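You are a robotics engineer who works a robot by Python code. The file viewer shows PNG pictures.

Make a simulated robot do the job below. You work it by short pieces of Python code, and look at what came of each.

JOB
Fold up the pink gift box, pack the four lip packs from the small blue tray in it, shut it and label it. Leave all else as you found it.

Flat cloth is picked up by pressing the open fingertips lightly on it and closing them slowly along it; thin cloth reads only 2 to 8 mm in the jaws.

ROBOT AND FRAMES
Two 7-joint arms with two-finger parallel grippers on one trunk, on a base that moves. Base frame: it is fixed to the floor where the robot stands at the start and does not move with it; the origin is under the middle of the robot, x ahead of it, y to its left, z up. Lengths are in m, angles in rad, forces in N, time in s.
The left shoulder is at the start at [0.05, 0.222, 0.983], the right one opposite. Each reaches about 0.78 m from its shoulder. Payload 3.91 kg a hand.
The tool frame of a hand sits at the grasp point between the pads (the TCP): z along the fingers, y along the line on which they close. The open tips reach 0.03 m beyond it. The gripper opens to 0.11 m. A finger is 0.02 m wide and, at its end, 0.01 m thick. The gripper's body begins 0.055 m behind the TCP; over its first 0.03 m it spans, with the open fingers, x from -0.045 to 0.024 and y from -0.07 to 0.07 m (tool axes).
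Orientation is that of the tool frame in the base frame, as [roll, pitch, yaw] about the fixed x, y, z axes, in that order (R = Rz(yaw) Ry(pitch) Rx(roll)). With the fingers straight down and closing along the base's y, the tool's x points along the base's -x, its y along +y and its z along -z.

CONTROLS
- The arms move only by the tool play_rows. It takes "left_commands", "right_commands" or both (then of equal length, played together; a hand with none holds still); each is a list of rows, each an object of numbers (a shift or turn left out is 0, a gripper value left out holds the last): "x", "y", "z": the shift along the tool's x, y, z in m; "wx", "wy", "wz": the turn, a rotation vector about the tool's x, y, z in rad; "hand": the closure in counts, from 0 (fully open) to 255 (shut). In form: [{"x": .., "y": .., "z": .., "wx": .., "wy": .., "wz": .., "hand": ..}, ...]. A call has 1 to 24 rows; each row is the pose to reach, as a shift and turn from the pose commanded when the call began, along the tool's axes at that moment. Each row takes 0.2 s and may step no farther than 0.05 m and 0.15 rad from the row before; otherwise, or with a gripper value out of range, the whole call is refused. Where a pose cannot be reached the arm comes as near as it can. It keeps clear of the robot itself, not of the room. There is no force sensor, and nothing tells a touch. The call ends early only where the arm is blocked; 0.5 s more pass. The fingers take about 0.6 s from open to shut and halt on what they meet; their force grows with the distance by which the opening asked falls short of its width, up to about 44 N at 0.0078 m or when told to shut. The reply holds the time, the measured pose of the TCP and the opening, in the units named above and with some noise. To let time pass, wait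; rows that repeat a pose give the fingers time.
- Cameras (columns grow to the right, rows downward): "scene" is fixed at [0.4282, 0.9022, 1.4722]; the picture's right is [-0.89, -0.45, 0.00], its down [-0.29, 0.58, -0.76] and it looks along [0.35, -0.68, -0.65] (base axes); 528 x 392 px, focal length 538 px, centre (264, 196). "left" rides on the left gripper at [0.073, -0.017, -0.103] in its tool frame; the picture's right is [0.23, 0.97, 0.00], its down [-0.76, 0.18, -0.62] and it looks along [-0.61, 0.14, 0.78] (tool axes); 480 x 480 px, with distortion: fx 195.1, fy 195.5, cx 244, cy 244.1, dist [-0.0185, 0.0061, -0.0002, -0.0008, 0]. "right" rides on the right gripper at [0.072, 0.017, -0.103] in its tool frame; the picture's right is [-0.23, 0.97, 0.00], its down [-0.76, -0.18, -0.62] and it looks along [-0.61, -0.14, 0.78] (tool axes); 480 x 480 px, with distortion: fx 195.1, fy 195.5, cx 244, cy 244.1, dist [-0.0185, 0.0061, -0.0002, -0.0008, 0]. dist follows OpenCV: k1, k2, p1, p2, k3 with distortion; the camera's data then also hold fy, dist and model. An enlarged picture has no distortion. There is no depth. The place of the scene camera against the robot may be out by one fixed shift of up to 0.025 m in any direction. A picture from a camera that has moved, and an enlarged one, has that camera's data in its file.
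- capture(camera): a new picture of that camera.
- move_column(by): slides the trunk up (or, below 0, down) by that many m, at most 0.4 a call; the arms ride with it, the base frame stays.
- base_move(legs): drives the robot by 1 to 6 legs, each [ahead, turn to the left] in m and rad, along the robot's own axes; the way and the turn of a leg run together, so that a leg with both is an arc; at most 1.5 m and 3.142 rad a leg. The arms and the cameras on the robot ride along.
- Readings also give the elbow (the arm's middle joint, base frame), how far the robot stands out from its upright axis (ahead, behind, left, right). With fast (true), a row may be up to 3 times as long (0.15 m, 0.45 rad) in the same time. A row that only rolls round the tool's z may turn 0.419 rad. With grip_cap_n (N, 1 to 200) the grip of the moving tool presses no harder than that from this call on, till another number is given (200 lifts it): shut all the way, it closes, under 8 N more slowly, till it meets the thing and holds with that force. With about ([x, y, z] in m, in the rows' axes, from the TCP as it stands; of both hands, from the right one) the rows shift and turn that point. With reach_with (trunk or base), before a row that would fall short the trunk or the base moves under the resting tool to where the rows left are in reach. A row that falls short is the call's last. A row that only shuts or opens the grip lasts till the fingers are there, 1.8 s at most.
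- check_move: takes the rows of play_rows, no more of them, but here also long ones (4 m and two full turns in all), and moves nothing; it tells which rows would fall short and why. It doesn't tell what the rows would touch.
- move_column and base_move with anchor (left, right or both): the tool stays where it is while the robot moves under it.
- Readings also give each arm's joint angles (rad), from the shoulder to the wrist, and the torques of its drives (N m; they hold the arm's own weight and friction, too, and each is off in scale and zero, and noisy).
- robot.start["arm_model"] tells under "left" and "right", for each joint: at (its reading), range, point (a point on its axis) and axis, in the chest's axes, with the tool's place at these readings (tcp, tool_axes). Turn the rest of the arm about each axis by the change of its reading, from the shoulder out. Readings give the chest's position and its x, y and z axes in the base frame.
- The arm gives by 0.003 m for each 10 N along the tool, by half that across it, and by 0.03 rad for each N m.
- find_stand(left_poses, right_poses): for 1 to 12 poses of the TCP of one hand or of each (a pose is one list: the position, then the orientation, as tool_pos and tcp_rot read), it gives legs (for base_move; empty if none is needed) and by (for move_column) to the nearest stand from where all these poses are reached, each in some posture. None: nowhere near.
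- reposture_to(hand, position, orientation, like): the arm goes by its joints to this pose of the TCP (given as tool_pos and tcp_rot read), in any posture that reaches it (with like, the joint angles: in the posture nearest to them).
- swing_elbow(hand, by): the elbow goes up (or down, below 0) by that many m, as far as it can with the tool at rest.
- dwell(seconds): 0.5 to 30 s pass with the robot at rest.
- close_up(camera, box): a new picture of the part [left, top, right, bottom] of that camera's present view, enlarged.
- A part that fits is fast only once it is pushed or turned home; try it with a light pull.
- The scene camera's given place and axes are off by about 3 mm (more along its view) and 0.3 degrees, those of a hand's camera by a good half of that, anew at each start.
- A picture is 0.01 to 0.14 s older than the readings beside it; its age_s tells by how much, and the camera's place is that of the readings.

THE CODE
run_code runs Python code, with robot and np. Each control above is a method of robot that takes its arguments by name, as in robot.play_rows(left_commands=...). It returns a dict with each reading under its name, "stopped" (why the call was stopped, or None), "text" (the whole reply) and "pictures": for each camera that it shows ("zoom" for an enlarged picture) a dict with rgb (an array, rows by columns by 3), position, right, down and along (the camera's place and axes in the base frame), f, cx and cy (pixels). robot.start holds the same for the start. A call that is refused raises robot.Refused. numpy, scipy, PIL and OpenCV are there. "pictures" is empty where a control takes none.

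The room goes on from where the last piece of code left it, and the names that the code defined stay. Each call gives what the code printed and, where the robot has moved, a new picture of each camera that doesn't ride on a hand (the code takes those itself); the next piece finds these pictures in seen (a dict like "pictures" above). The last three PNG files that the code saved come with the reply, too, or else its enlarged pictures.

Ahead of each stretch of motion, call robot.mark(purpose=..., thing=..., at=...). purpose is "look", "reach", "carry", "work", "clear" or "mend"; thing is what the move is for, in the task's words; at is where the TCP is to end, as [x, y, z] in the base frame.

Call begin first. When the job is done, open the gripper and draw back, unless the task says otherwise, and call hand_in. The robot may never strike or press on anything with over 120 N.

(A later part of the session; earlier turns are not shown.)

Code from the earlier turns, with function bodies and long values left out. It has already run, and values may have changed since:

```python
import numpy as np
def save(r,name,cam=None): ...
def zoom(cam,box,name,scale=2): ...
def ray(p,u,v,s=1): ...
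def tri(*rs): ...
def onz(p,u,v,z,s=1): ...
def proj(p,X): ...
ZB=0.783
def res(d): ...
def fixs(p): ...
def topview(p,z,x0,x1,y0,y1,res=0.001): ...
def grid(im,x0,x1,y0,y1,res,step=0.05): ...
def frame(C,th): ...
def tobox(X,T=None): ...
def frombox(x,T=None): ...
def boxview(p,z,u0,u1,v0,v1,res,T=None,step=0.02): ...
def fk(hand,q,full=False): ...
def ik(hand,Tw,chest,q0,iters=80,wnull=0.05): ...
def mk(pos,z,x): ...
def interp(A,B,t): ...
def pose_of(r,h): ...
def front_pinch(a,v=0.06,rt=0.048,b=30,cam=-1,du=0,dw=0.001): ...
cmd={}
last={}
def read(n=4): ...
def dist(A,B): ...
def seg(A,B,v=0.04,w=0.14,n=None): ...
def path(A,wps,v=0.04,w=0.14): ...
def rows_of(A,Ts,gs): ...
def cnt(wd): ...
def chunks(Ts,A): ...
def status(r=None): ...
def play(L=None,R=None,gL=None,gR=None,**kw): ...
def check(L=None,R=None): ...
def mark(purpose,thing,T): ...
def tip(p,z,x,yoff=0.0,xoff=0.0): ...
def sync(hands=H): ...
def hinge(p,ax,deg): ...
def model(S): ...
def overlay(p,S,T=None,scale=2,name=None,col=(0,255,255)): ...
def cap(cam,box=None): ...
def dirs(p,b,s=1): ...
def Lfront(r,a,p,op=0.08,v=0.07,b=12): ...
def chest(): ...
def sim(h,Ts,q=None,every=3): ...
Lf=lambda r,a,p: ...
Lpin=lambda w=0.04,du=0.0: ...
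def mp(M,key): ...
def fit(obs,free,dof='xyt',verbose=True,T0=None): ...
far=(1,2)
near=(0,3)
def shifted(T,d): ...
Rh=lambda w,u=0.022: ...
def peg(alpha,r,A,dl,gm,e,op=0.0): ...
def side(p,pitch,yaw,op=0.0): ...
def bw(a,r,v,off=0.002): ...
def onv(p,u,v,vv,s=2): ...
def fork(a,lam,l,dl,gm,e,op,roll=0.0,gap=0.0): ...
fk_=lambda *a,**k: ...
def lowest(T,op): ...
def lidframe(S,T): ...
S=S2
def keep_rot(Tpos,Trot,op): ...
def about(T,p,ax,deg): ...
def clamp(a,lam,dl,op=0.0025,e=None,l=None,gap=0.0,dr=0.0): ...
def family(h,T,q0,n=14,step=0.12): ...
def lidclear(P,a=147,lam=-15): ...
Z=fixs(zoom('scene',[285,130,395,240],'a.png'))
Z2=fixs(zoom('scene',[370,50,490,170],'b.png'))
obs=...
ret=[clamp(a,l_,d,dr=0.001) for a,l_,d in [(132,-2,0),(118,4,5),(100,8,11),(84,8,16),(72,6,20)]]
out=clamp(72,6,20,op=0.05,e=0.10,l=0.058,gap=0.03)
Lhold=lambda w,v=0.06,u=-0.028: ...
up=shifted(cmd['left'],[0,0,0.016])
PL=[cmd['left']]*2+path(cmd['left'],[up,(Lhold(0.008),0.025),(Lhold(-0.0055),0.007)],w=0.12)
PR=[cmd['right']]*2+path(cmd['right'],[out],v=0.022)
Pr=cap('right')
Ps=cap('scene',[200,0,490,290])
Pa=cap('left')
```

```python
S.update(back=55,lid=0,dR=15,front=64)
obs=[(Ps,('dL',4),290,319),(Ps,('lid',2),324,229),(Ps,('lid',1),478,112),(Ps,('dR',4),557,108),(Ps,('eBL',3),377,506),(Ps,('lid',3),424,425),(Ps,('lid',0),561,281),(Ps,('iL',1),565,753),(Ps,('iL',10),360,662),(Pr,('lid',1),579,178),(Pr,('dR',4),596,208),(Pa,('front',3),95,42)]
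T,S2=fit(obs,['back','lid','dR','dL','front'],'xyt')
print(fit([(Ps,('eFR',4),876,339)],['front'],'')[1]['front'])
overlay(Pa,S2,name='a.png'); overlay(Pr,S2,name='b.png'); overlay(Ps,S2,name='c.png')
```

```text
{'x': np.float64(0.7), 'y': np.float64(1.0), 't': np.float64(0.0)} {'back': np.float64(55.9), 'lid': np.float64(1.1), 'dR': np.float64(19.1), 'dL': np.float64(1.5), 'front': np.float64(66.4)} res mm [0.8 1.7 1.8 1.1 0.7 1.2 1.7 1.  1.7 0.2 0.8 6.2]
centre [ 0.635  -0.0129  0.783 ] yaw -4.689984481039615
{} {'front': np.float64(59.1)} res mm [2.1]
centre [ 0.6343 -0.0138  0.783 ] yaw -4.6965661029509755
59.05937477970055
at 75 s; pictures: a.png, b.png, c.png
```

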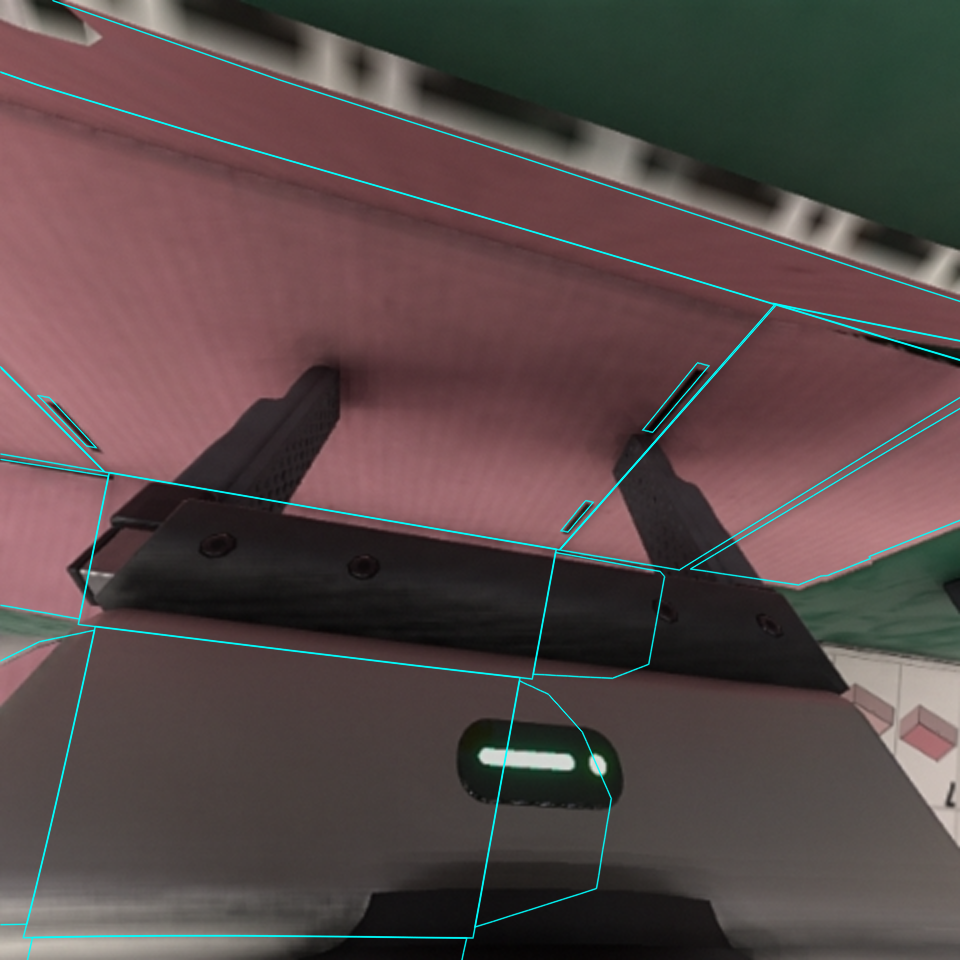

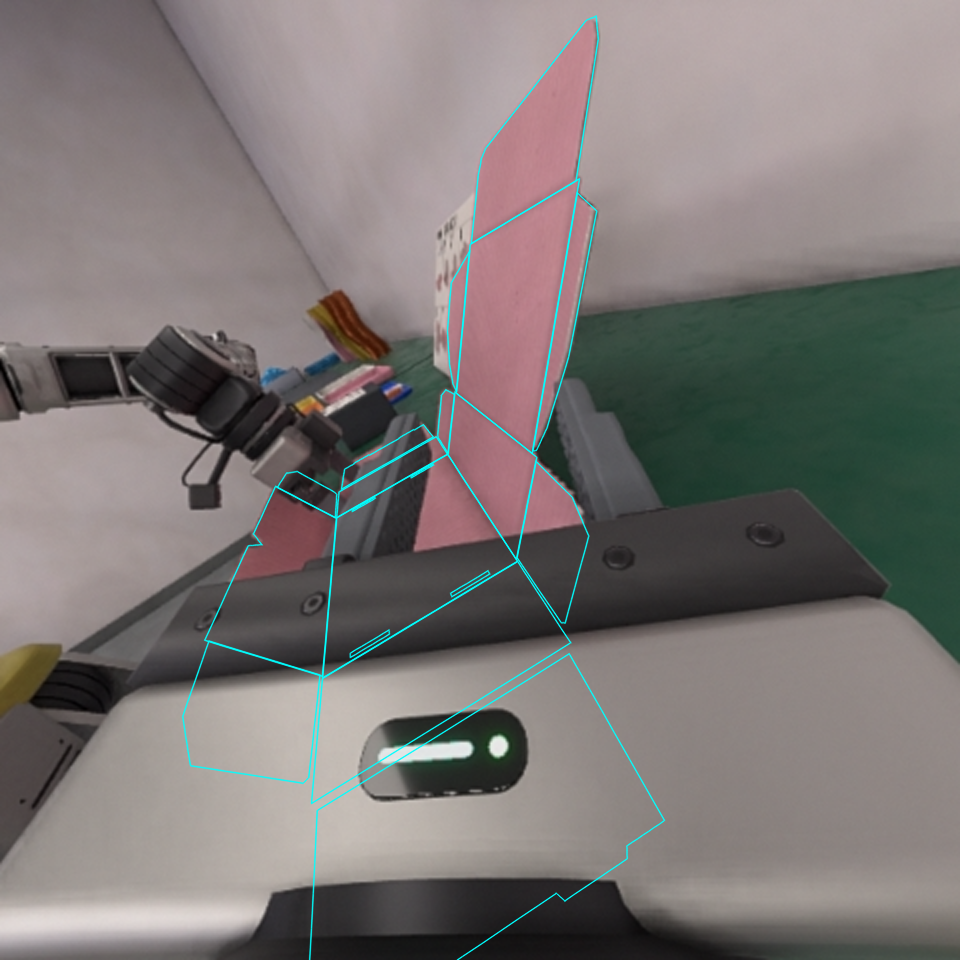

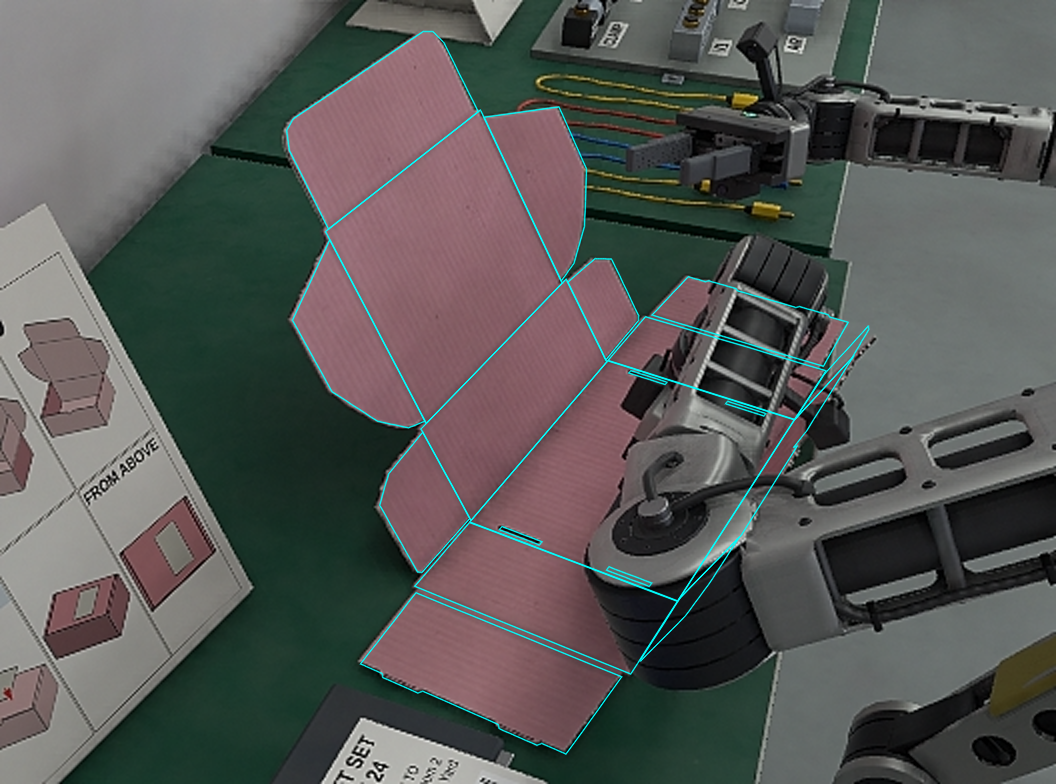

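```python
TB=frame([0.6346,-0.0134,ZB],np.radians(-4.69)); S=S2; S['front']=64
def wallframe(k,a):
    a=np.radians(a); return np.array([k*np.cos(a),0,np.sin(a)]),np.array([-k*np.sin(a),0,np.cos(a)])
def earpt(k,s,a,eps,rho,h,t):
    d,n=wallframe(k,a); e=np.radians(eps); V=np.array([0,s,0.])
    return np.array([k*0.083,s*0.126,0])+h*d+rho*(V*np.cos(e)+n*np.sin(e))-t*(-V*np.sin(e)+n*np.cos(e))
def fear(s,a,eps,op,rho=0.055,h=0.05,p=20,ah=78,gap=0.0):
    e=np.radians(eps); t=0.002+0.0095*max(0,np.cos(e))+0.003*np.sin(e)+gap
    P=earpt(-1,s,a,eps,rho,h,t); d,n=wallframe(-1,ah); pr=np.radians(p)
    z=-np.array([0,s,0.])*np.cos(pr)-d*np.sin(pr)
    T=tip(P,z,d); ys=np.sign(T[:3,1]@(TB[:3,:3]@n))
    return tip(P,z,d,yoff=ys*op/2)
def front_ear_path(s,A):
    pre=fear(s,64,0,0.075,rho=0.095,gap=0.012,h=0.062); st_=fear(s,64,0,0.075,rho=0.057,gap=0.006)
    arc=[fear(s,65,10,0.075,0.057),fear(s,66,30,0.075,0.057),fear(s,67,50,0.075,0.056),fear(s,68,70,0.075,0.055),fear(s,68,90,0.075,0.053),fear(s,69,105,0.075,0.053),fear(s,70,118,0.075,0.053)]
    sq=[fear(s,73,130,0.056,0.053),fear(s,78,141,0.042,0.053),fear(s,84,151,0.031,0.053)]
    return pre,st_,arc,sq
pre,st_,arc,sq=front_ear_path(-1,cmd['right'])
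way=shifted(interp(cmd['right'],pre,0.6),TB[:3,:3]@[0,-0.015,0.025])
P1=path(cmd['right'],[way,pre,(st_,0.02)],v=0.04); P2=path(st_,arc,v=0.02)+sq
for T in (pre,st_,arc[2],arc[-1],sq[-1]): print(lowest(T,0.075))
c=check(R=P1+P2); q=sim('right',P1+P2,every=4)
print(len(P1),len(P2))
```

```text
(array([-0.2125, -0.2244,  0.0186]), np.float64(0.01855943437700558), np.float64(0.031528750608211586))
(array([-0.2018, -0.1864,  0.0104]), np.float64(0.010404132702150015), np.float64(0.023373448933356022))
(array([-0.1504, -0.1734,  0.0333]), np.float64(0.03330974969508804), np.float64(0.04627906592629405))
(array([-0.1353, -0.1086,  0.0369]), np.float64(0.03687226598146931), np.float64(0.04984158221267532))
(array([-0.1193, -0.0847,  0.0304]), np.float64(0.030437739919500495), np.float64(0.0434070561507065))
every row is in reach
right 0 [-0.    0.96 -0.16  1.63 -0.51  1.03 -1.58] [0. 0.] elbow [ 0.3  -0.46  0.94]
right 4 [-0.74  1.05  0.31  1.97 -0.66  1.11 -1.9 ] [0. 0.] elbow [ 0.2  -0.48  1.  ]
right 8 [-0.8   0.82  0.3   2.1  -1.05  1.16 -1.89] [0. 0.] elbow [ 0.15 -0.44  0.97]
right 12 [-0.6   0.83  0.21  2.09 -1.1   1.16 -1.75] [0. 0.] elbow [ 0.18 -0.44  0.94]
right 16 [-0.41  0.85  0.06  2.09 -1.15  1.1  -1.62] [0. 0.] elbow [ 0.22 -0.45  0.93]
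right 20 [-0.29  0.81 -0.11  2.14 -1.29  1.   -1.5 ] [0. 0.] elbow [ 0.24 -0.44  0.91]
right 23 [-0.17  0.76 -0.23  2.09 -1.37  0.98 -1.45] [0. 0.] elbow [ 0.26 -0.42  0.9 ]
10 14
at 75 s; pictures: scene
```

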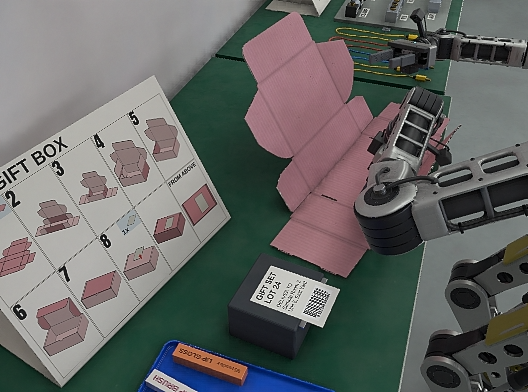

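```python
mark('reach','pink gift box right front ear',st_)
play(R=P1,gR={1:0.075},grip_cap_n=12)
mark('work','pink gift box right front ear',sq[-1])
play(R=P2[:-3]); status()
Pr=cap('right'); S.update(front=70,eFR=118)
overlay(Pr,S,name='b.png'); overlay(Pr,None,name='a.png')
```

```text
left tcp(box) [-0.0284  0.0597  0.0343] err mm [1.4 0.1 9. ] rot err 0.022 grip 0.1103 q [ 1.08  0.47 -1.48  2.02 -2.32  1.59 -1.71] elbow [0.5203, 0.3369, 0.9918]
right tcp(box) [-0.0935 -0.1332  0.0659] err mm [-0.6  0.2 -0.1] rot err 0.004 grip 0.0755 q [-0.23  1.   -0.27  2.14 -1.15  0.82 -1.58] elbow [0.2625, -0.4709, 0.9528]
t 79.8 chest [0.2289, 0.0014, 1.1183] stopped None
at 80 s; pictures: scene, b.png, a.png
```

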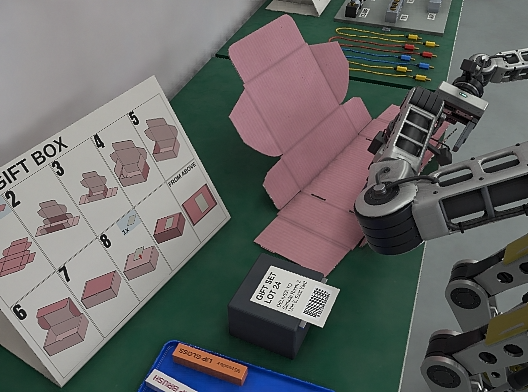

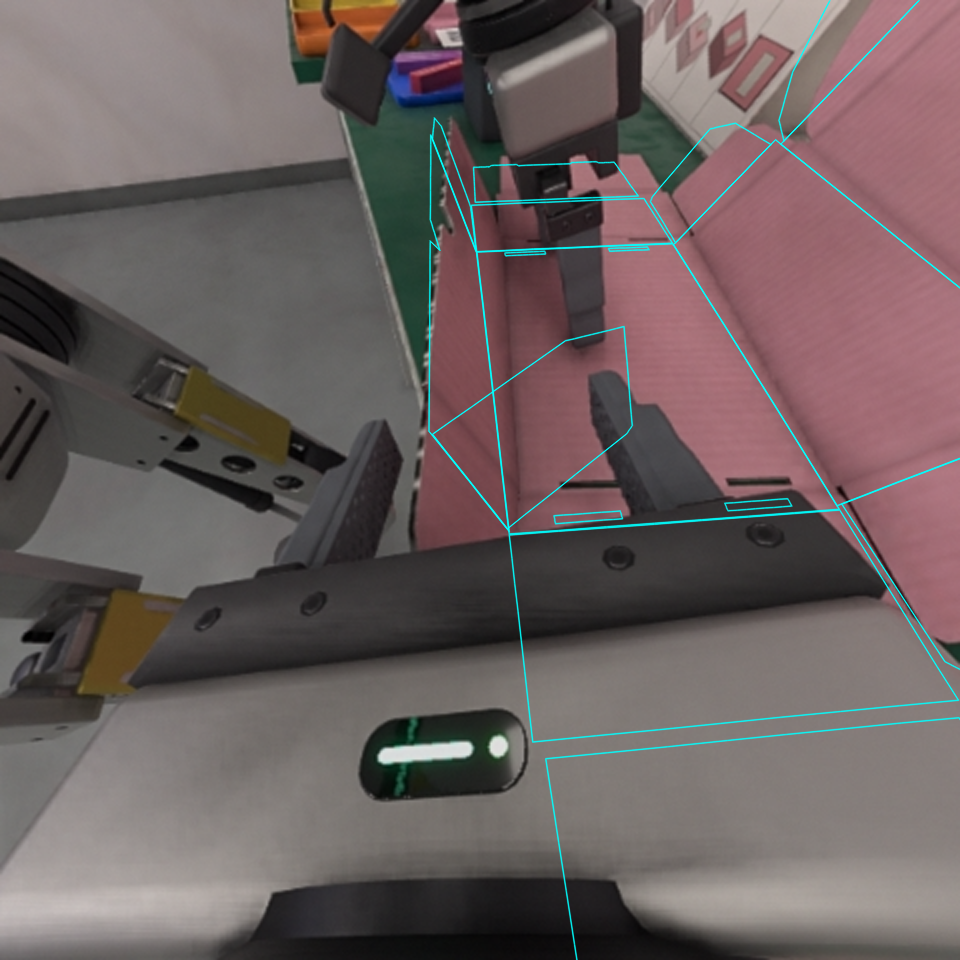

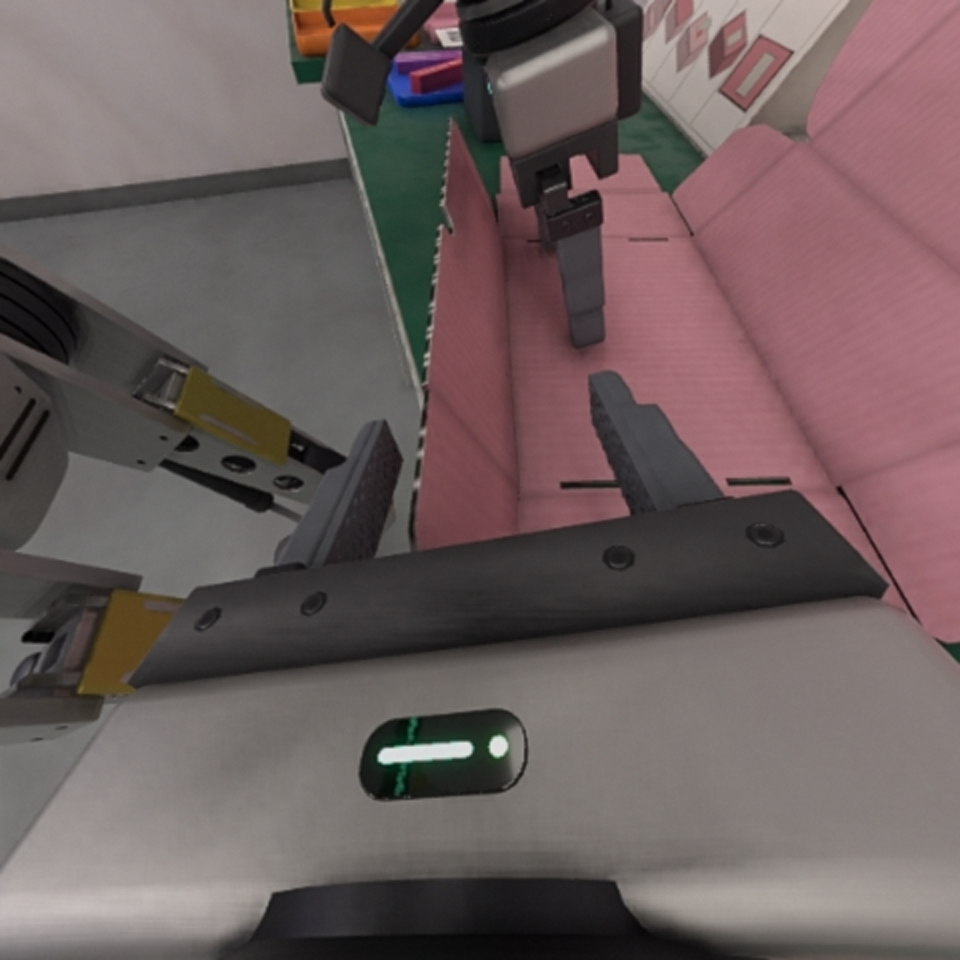

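```python
Z=fixs(zoom('scene',[215,240,365,365],'a.png'))
Ps=cap('scene',[200,0,490,290]); overlay(Ps,None,name='b.png')
Pa=cap('left'); overlay(Pa,None,name='c.png'); print(last['r']['left_joint torques'])
```

```text
[8.45, -0.86, 6.38, 2.66, -0.22, 0.0, 0.05]
at 80 s; pictures: a.png, b.png, c.png
```

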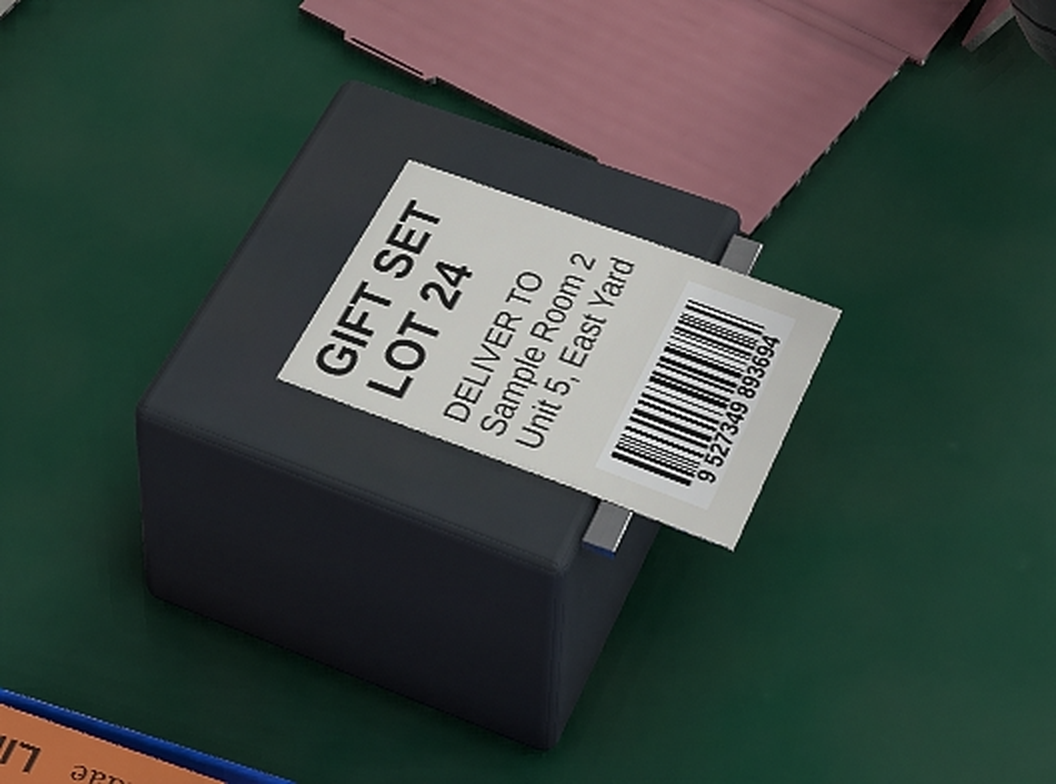

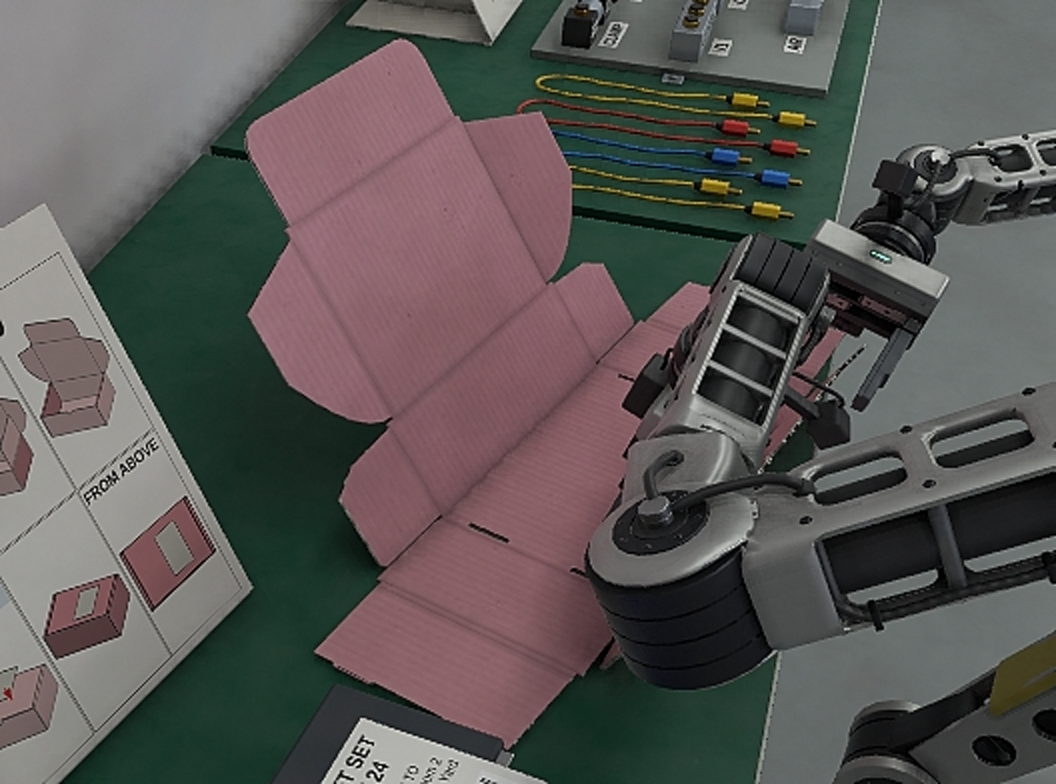

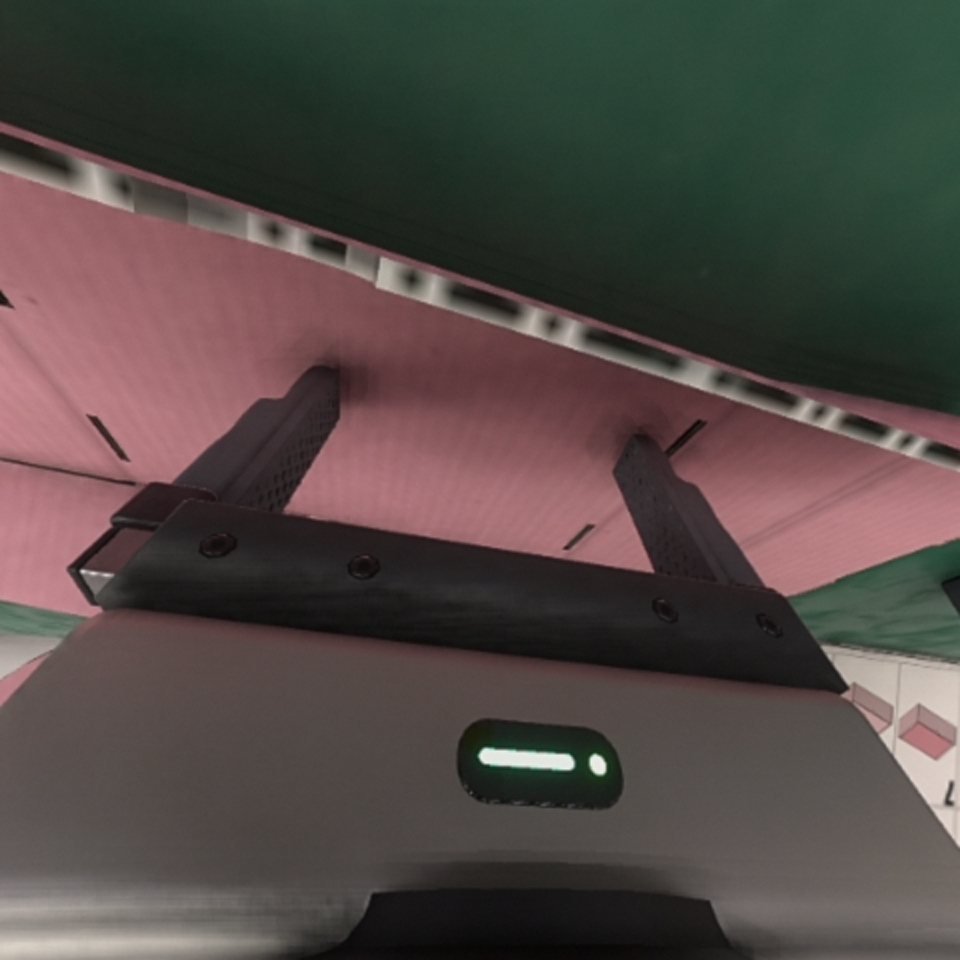

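```python
S.update(eFR=0,front=64)
obs=[(Ps,('dL',4),248,314),(Ps,('lid',2),286,230),(Ps,('lid',1),456,116),(Ps,('dR',4),541,113),(Ps,('eBL',3),339,499),(Ps,('iL',10),315,652),(Ps,('slotL1',far),469,524),(Ps,('slotL1',near),509,541),(Ps,('slotR1',far),619,376),(Ps,('eFR',4),864,347),
(Pr,('slotR-1',far),560,485),(Pr,('slotR1',near),727,481),(Pr,('slotR1',far),790,481),(Pr,('slotL1',near),629,240),(Pr,('slotL1',far),668,240),(Pr,('eFL',4),451,120),
(Pa,('slotR1',near),93,416),(Pa,('slotR1',far),126,461),(Pa,('slotL1',near),591,525),(Pa,('slotL1',far),567,549),(Pa,('slotL-1',far),703,422),(Pa,('front',4),378,288)]
T,S2=fit(obs,['back','lid','dR','front'],'xyt'); TB=T; S=S2
sync(['left']); print('L tips',tobox((cmd['left']@np.array([[0.007,.06,.03,1],[0.007,-.06,.03,1]]).T).T[:,:3]))
print('R tips',tobox((cmd['right']@np.array([[0,.0375,.03,1],[0,-.0375,.03,1],[0,0,-0.055,1]]).T).T[:,:3]))
overlay(Pr,S,name='b.png')
```

```text
{'x': np.float64(13.1), 'y': np.float64(13.9), 't': np.float64(-3.5)} {'back': np.float64(51.8), 'lid': np.float64(1.5), 'dR': np.float64(18.7), 'front': np.float64(61.1)} res mm [1.4 0.7 1.8 0.9 0.1 1.9 1.5 1.6 1.1 0.4 1.3 1.9 1.3 0.7 0.5 2.5 0.2 0.4 0.6 0.6 0.  4.5]
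centre [ 0.6488 -0.0006  0.783 ] yaw -8.202594876313881
L tips [[-0.0461  0.1031  0.0035]
 [-0.0379 -0.0166  0.0036]]
R tips [[-0.0597 -0.123   0.0637]
 [-0.133  -0.1275  0.0481]
 [-0.0975 -0.2054  0.0844]]
at 80 s; pictures: b.png
```

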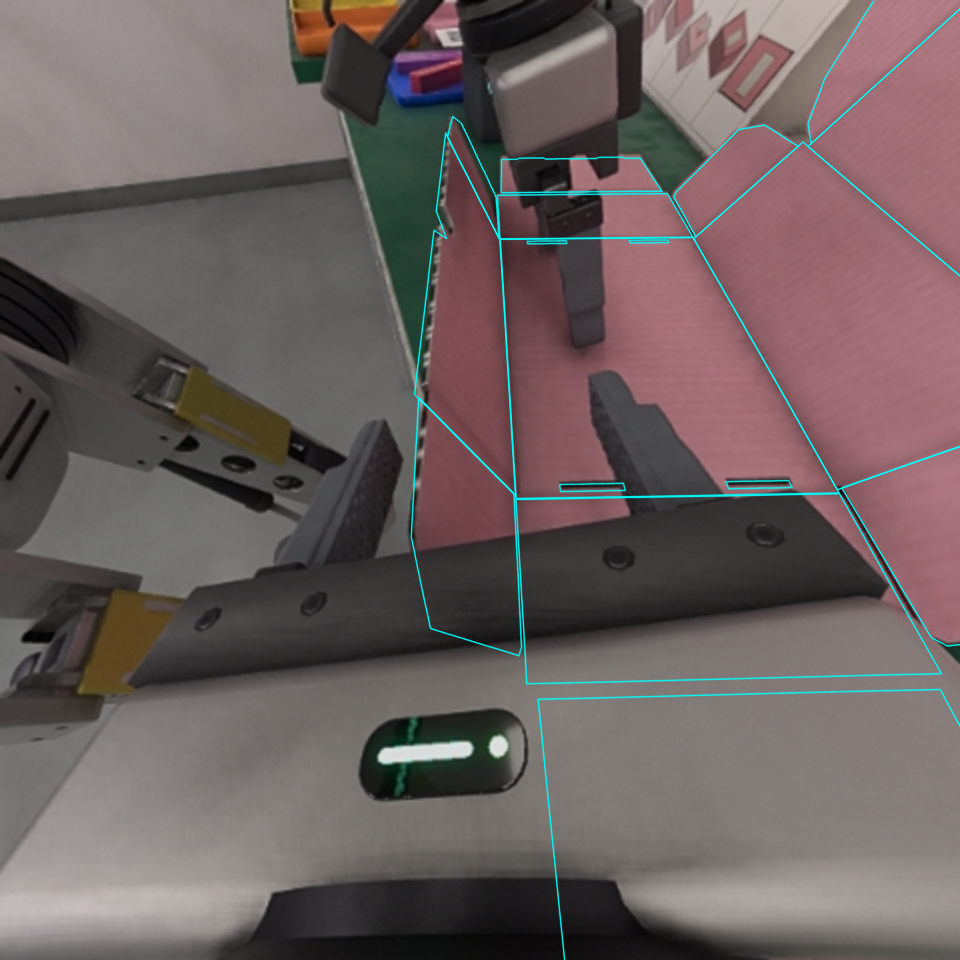

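```python
S['front']=61
Lp=shifted(cmd['left'],[0,0,-0.0105])
back=shifted(cmd['right'],TB[:3,:3]@[-0.012,-0.098,0.01])
pre=fear(-1,60,0,0.075,rho=0.093,gap=0.014,h=0.056); st_=fear(-1,60,0,0.075,rho=0.055,gap=0.012)
arc=[fear(-1,62,8,0.075,0.055),fear(-1,63,30,0.075,0.055),fear(-1,64,50,0.075,0.055),fear(-1,65,70,0.075,0.054),fear(-1,66,90,0.075,0.053),fear(-1,67,105,0.075,0.053),fear(-1,69,118,0.075,0.053)]
P1=path(cmd['right'],[back,pre,(st_,0.02)],v=0.035)
mark('mend','pink gift box right front ear',st_)
play([interp(cmd['left'],Lp,0.5),Lp],P1); status(); print(last['r']['left_joint torques'])
Pr=cap('right'); overlay(Pr,S,name='b.png')
```

```text
left tcp(box) [-0.0441  0.0441  0.0313] err mm [0.1 0.9 7.5] rot err 0.002 grip 0.1103 q [ 1.08  0.47 -1.49  2.02 -2.33  1.59 -1.71] elbow [0.523, 0.3379, 0.9865]
right tcp(box) [-0.1685 -0.2101  0.034 ] err mm [-1.4 -0.9  0.2] rot err 0.004 grip 0.0755 q [-0.83  0.94  0.12  2.19 -1.02  0.85 -1.93] elbow [0.168, -0.464, 0.9837]
t 82.4 chest [0.2284, 0.0008, 1.1152] stopped None
[4.69, -0.37, 1.22, 0.81, 0.3, -0.52, 0.09]
at 82 s; pictures: scene, b.png
```

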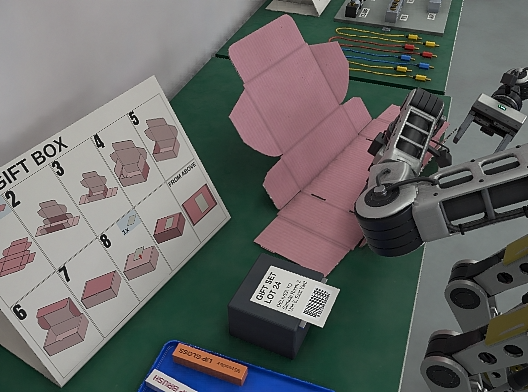

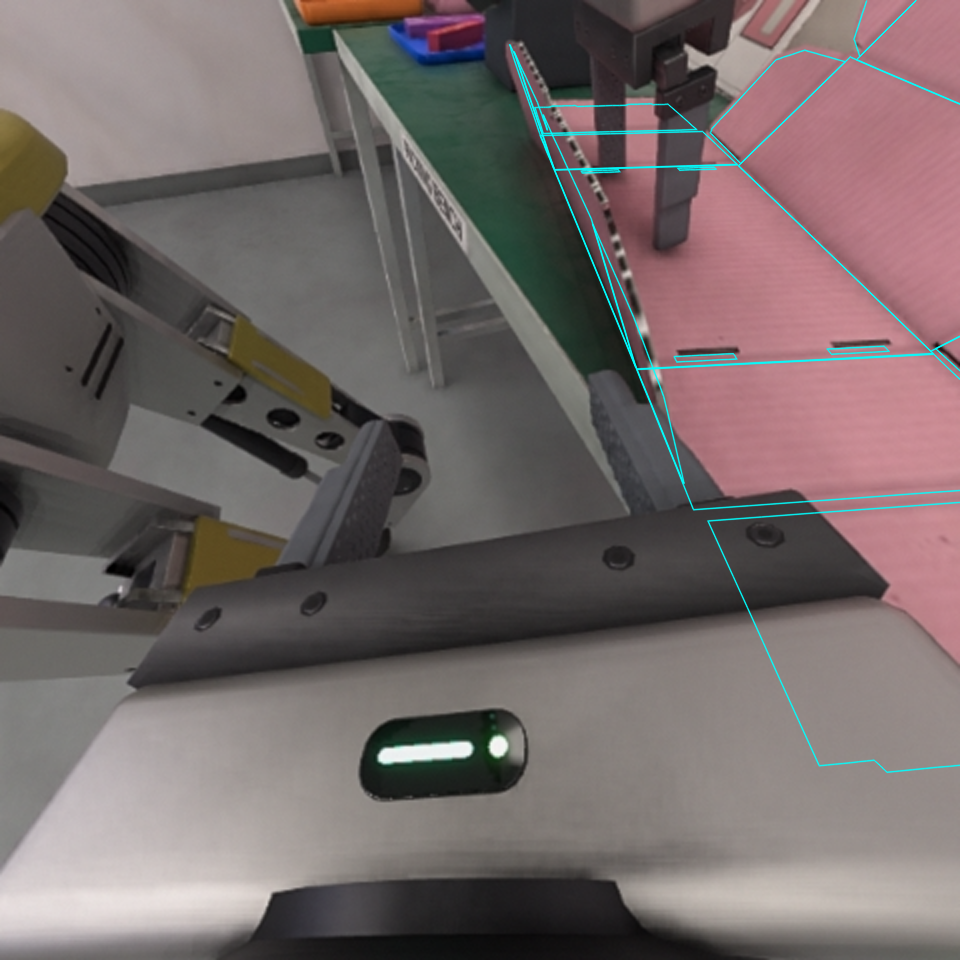

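```python
mark('work','pink gift box right front ear',arc[-1])
play(R=path(st_,arc,v=0.018)); status()
Pr=cap('right'); S.update(front=69,eFR=118)
overlay(Pr,S,name='b.png'); overlay(cap('scene',[200,0,490,290]),S,name='c.png')
```

```text
left tcp(box) [-0.0441  0.044   0.0313] err mm [0.1 0.8 7.5] rot err 0.002 grip 0.1103 q [ 1.08  0.47 -1.49  2.02 -2.33  1.59 -1.71] elbow [0.523, 0.3379, 0.9865]
right tcp(box) [-0.0949 -0.1345  0.0661] err mm [-0.9 -1.1 -0.4] rot err 0.003 grip 0.0755 q [-0.19  0.97 -0.34  2.18 -1.26  0.72 -1.46] elbow [0.2647, -0.4631, 0.9415]
t 85.2 chest [0.2284, 0.0008, 1.1152] stopped None
at 85 s; pictures: scene, b.png, c.png
```

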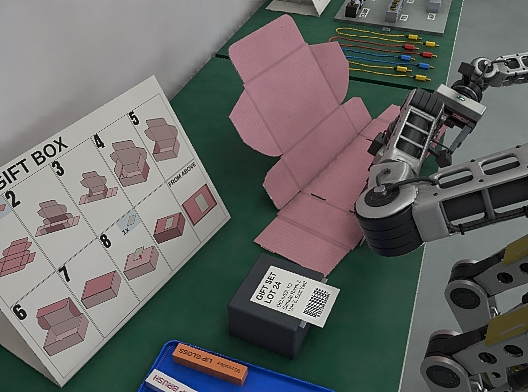

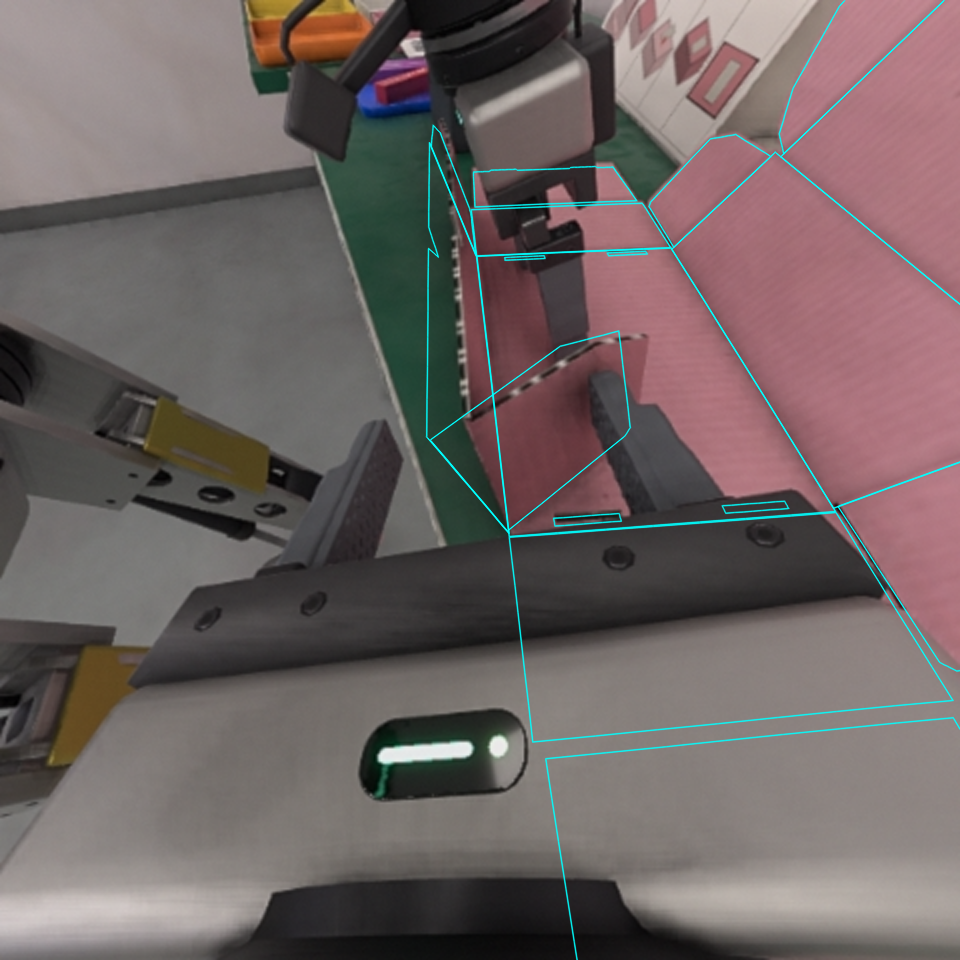

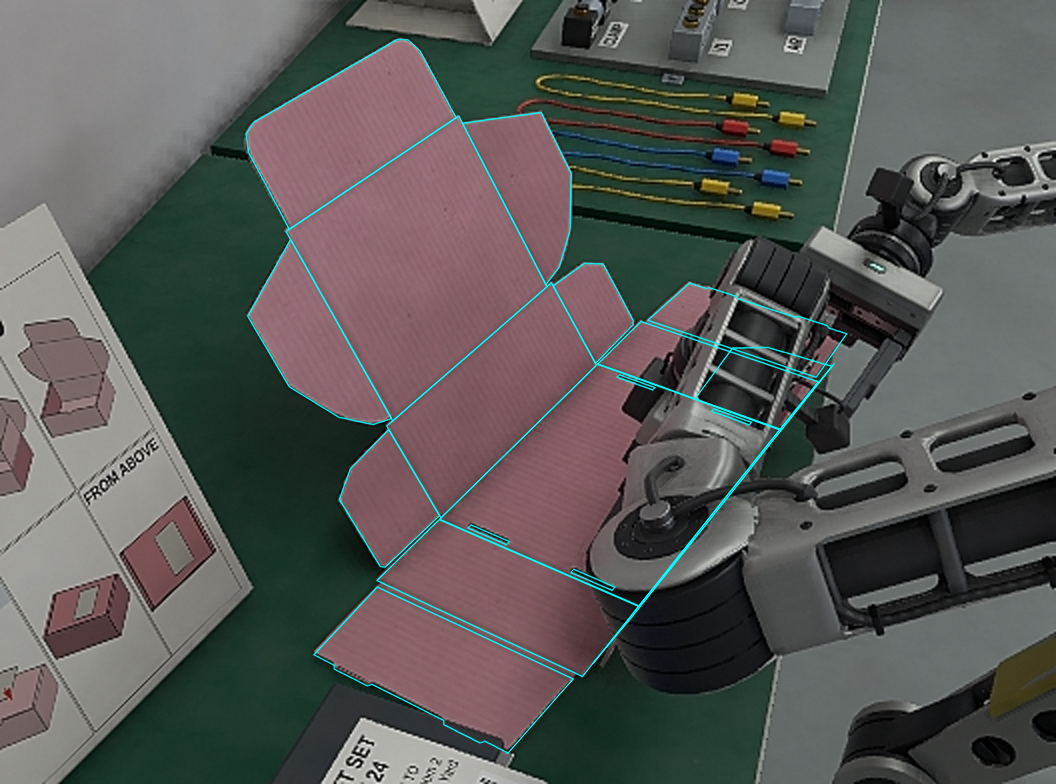

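```python
S['front']=80
T_,S2=fit([(Pr,('front',1),468,417),(Pr,('eFR',3),647,337),(Pr,('eFR',4),597,342),(Pr,('eFL',4),445,115)],['front','eFR'],'')
sq=[fear(-1,82,130,0.052,0.046,ah=80),fear(-1,84,141,0.038,0.046,ah=82),fear(-1,86,151,0.028,0.046,ah=83)]
mark('work','pink gift box right front ear',sq[-1])
play(R=[interp(cmd['right'],sq[0],0.5)]+sq+[sq[-1]],gR={0:0.064,1:0.052,2:0.038,3:0.028}); status()
Pr0=cap('right')
rel_=[fear(-1,82,130,0.06,0.046,ah=80),fear(-1,78,105,0.075,0.048),fear(-1,76,80,0.075,0.05),fear(-1,76,55,0.075,0.055),fear(-1,76,35,0.075,0.075,h=0.06)]
mark('clear','pink gift box right front ear',rel_[-1])
play(R=path(cmd['right'],rel_,v=0.03),gR={0:0.06,1:0.075}); status()
Pr=cap('right'); S.update(front=76,eFR=76)
overlay(Pr0,dict(S,front=86,eFR=151),name='a.png'); overlay(Pr,S,name='b.png')
```

```text
{} {'front': np.float64(78.6), 'eFR': np.float64(120.5)} res mm [2.7 2.8 2.7 3. ]
centre [ 0.6488 -0.0006  0.783 ] yaw -8.202594876313881
left tcp(box) [-0.0441  0.044   0.0313] err mm [0.1 0.8 7.5] rot err 0.002 grip 0.1103 q [ 1.08  0.47 -1.49  2.02 -2.33  1.59 -1.71] elbow [0.523, 0.3379, 0.9865]
right tcp(box) [-0.0769 -0.1163  0.0591] err mm [-0.5 -0.6 -1. ] rot err 0.004 grip 0.0544 q [-0.04  0.9  -0.44  2.1  -1.31  0.76 -1.34] elbow [0.2903, -0.4503, 0.9234]
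t 86.7 chest [0.2284, 0.0008, 1.1152] stopped None
left tcp(box) [-0.0441  0.044   0.0313] err mm [0.1 0.8 7.5] rot err 0.002 grip 0.1103 q [ 1.08  0.47 -1.49  2.02 -2.33  1.58 -1.71] elbow [0.523, 0.3379, 0.9865]
right tcp(box) [-0.103  -0.224   0.0691] err mm [ 0.8 -1.8  0.5] rot err 0.001 grip 0.0746 q [-0.61  1.08  0.1   2.11 -0.91  0.89 -1.8 ] elbow [0.2186, -0.4844, 0.9899]
t 88.5 chest [0.2288, 0.0007, 1.1166] stopped None
at 89 s; pictures: scene, a.png, b.png
```

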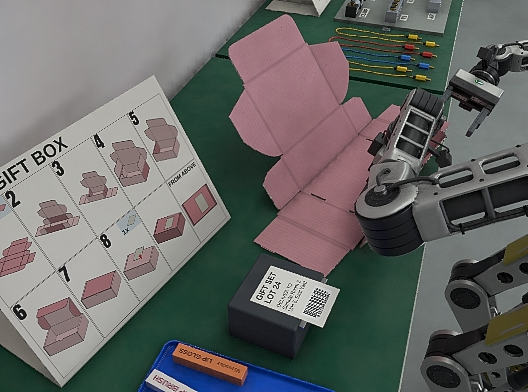

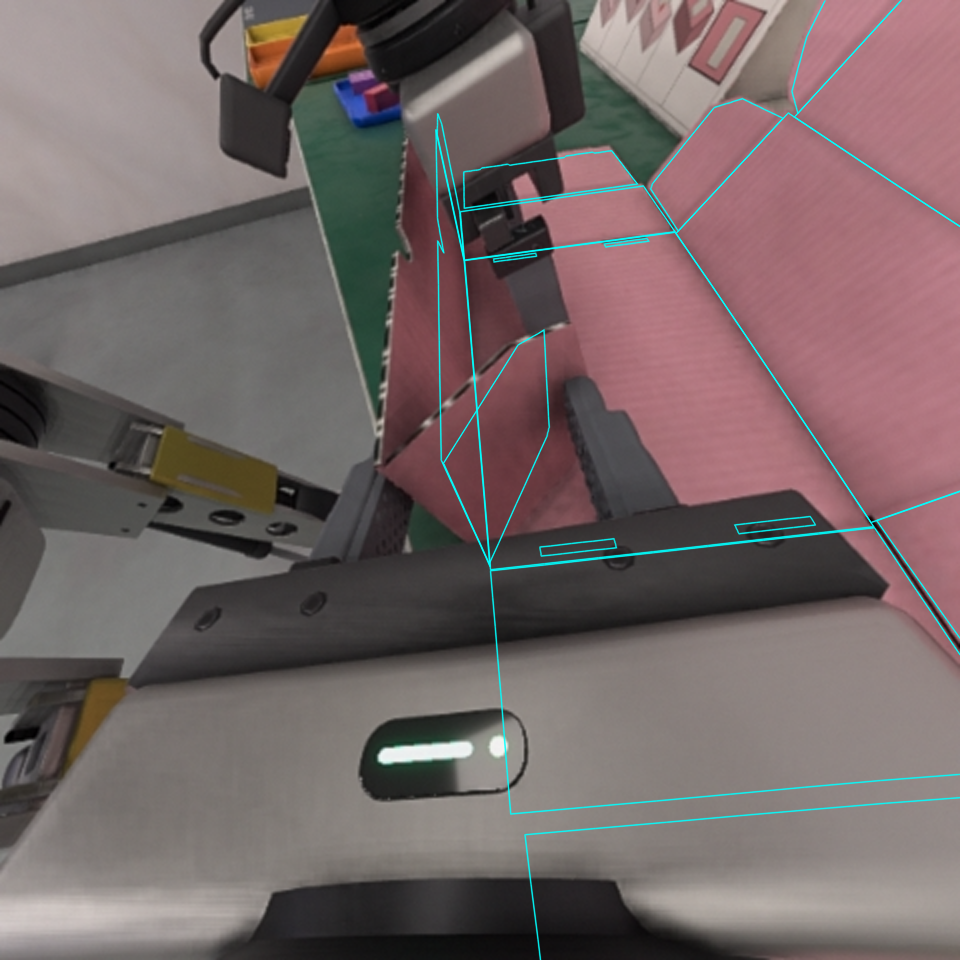

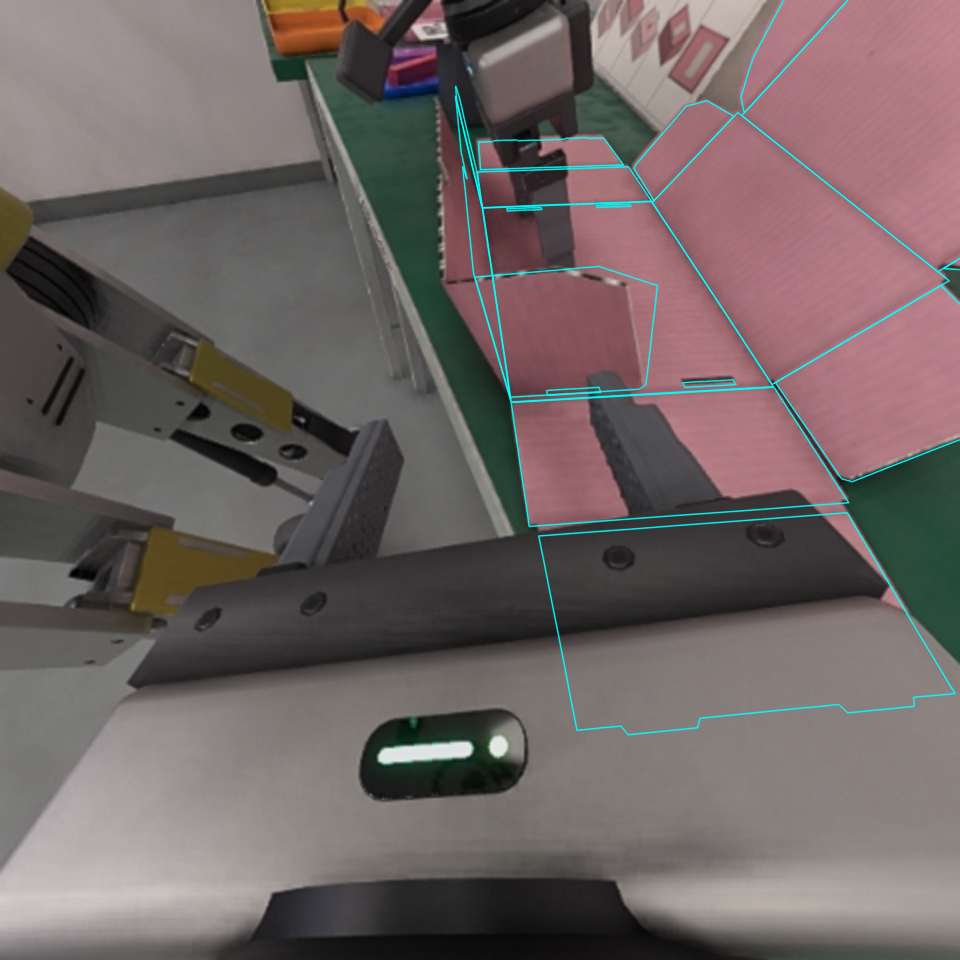

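```python
S.update(front=66,eFR=135)
fit([(Pr0,('front',1),380,467),(Pr0,('eFR',3),569,323),(Pr0,('eFR',4),513,342),(Pr0,('front',2),396,257)],['front','eFR'],'')
S.update(front=66,eFR=77)
T_,S2=fit([(Pr,('front',1),444,283),(Pr,('eFR',3),628,286),(Pr,('eFR',4),574,271),(Pr,('eFR',2),640,384),(Pr,('eFL',4),440,97)],['front','eFR'],'')
S=S2
Z=zoom('right',[200,100,400,260],'a.png')
```

```text
{} {'front': np.float64(73.3), 'eFR': np.float64(130.2)} res mm [1.9 2.3 3.2 1.7]
centre [ 0.6488 -0.0006  0.783 ] yaw -8.202594876313881
{} {'front': np.float64(66.3), 'eFR': np.float64(67.8)} res mm [0.3 0.4 4.8 1.2 3.3]
centre [ 0.6488 -0.0006  0.783 ] yaw -8.202594876313881
at 89 s; pictures: a.png
```

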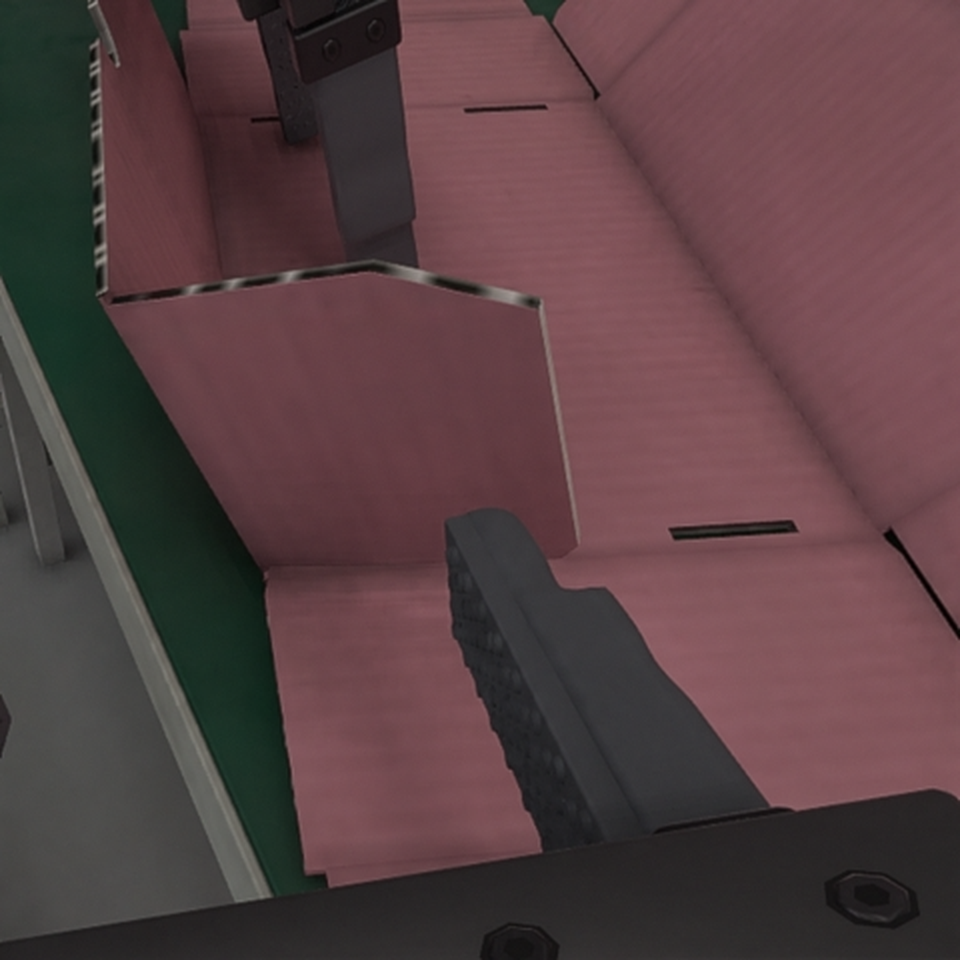

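```python
def bear(s,a,eps,rho,h=0.05,p=22,ah=70,yaw=0,gap=0.0,k=1):
    e=np.radians(eps); t=0.002+0.0105*abs(np.cos(e+0-np.radians(yaw)))+0.003*np.sin(e)+gap
    P=earpt(k,s,a,eps,rho,h,t); d,n=wallframe(k,ah); pr,yw=np.radians([p,yaw])
    z=(-np.array([0,s,0.])*np.cos(yw)-n*np.sin(yw))*np.cos(pr)-d*np.sin(pr)
    return tip(P,z,d)
pre=bear(-1,52,0,0.098,gap=0.012,h=0.06); st_=bear(-1,52,0,0.06,gap=0.010)
arc=[bear(-1,54,8,0.06),bear(-1,56,30,0.056),bear(-1,57,50,0.053,yaw=4),bear(-1,58,70,0.05,yaw=10),bear(-1,58,90,0.048,yaw=17),bear(-1,58,110,0.046,yaw=24),bear(-1,58,132,0.045,yaw=30)]
for T in (pre,st_,arc[1],arc[-1]): print(lowest(T,0.0))
way=shifted(interp(cmd['right'],pre,0.35),TB[:3,:3]@[0,-0.022,0.012])
P1=path(cmd['right'],[way,pre,(st_,0.02)],v=0.035); P2=path(st_,arc,v=0.018)
c=check(R=P1+P2)
if 'every row' in c['text']:
    mark('reach','pink gift box right back ear',st_)
    play(R=P1,gR={0:0.0},grip_cap_n=200); status()
    Pr=cap('right'); overlay(Pr,S,name='b.png')
```

```text
(array([ 0.1455, -0.2277,  0.0201]), np.float64(0.020064059375185517), np.float64(0.020686582021534394))
(array([ 0.1377, -0.1897,  0.0134]), np.float64(0.013415274789769671), np.float64(0.014037797436118549))
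(array([ 0.103 , -0.1845,  0.0389]), np.float64(0.03887779270428593), np.float64(0.03950031535063481))
(array([ 0.0807, -0.1089,  0.0514]), np.float64(0.051363444532703806), np.float64(0.06865133979462845))
every row is in reach
left tcp(box) [-0.0441  0.044   0.0313] err mm [0.1 0.8 7.5] rot err 0.002 grip 0.1103 q [ 1.08  0.47 -1.49  2.02 -2.33  1.58 -1.71] elbow [0.523, 0.3379, 0.9865]
right tcp(box) [ 0.1359 -0.2134  0.0353] err mm [ 0.5  0.4 -0.8] rot err 0.002 grip 0.0 q [ 0.79  0.59 -0.63  0.76 -1.09  1.56 -1.39] elbow [0.4729, -0.3767, 0.9507]
t 91.1 chest [0.2288, 0.0007, 1.1166] stopped None
at 91 s; pictures: scene, b.png
```

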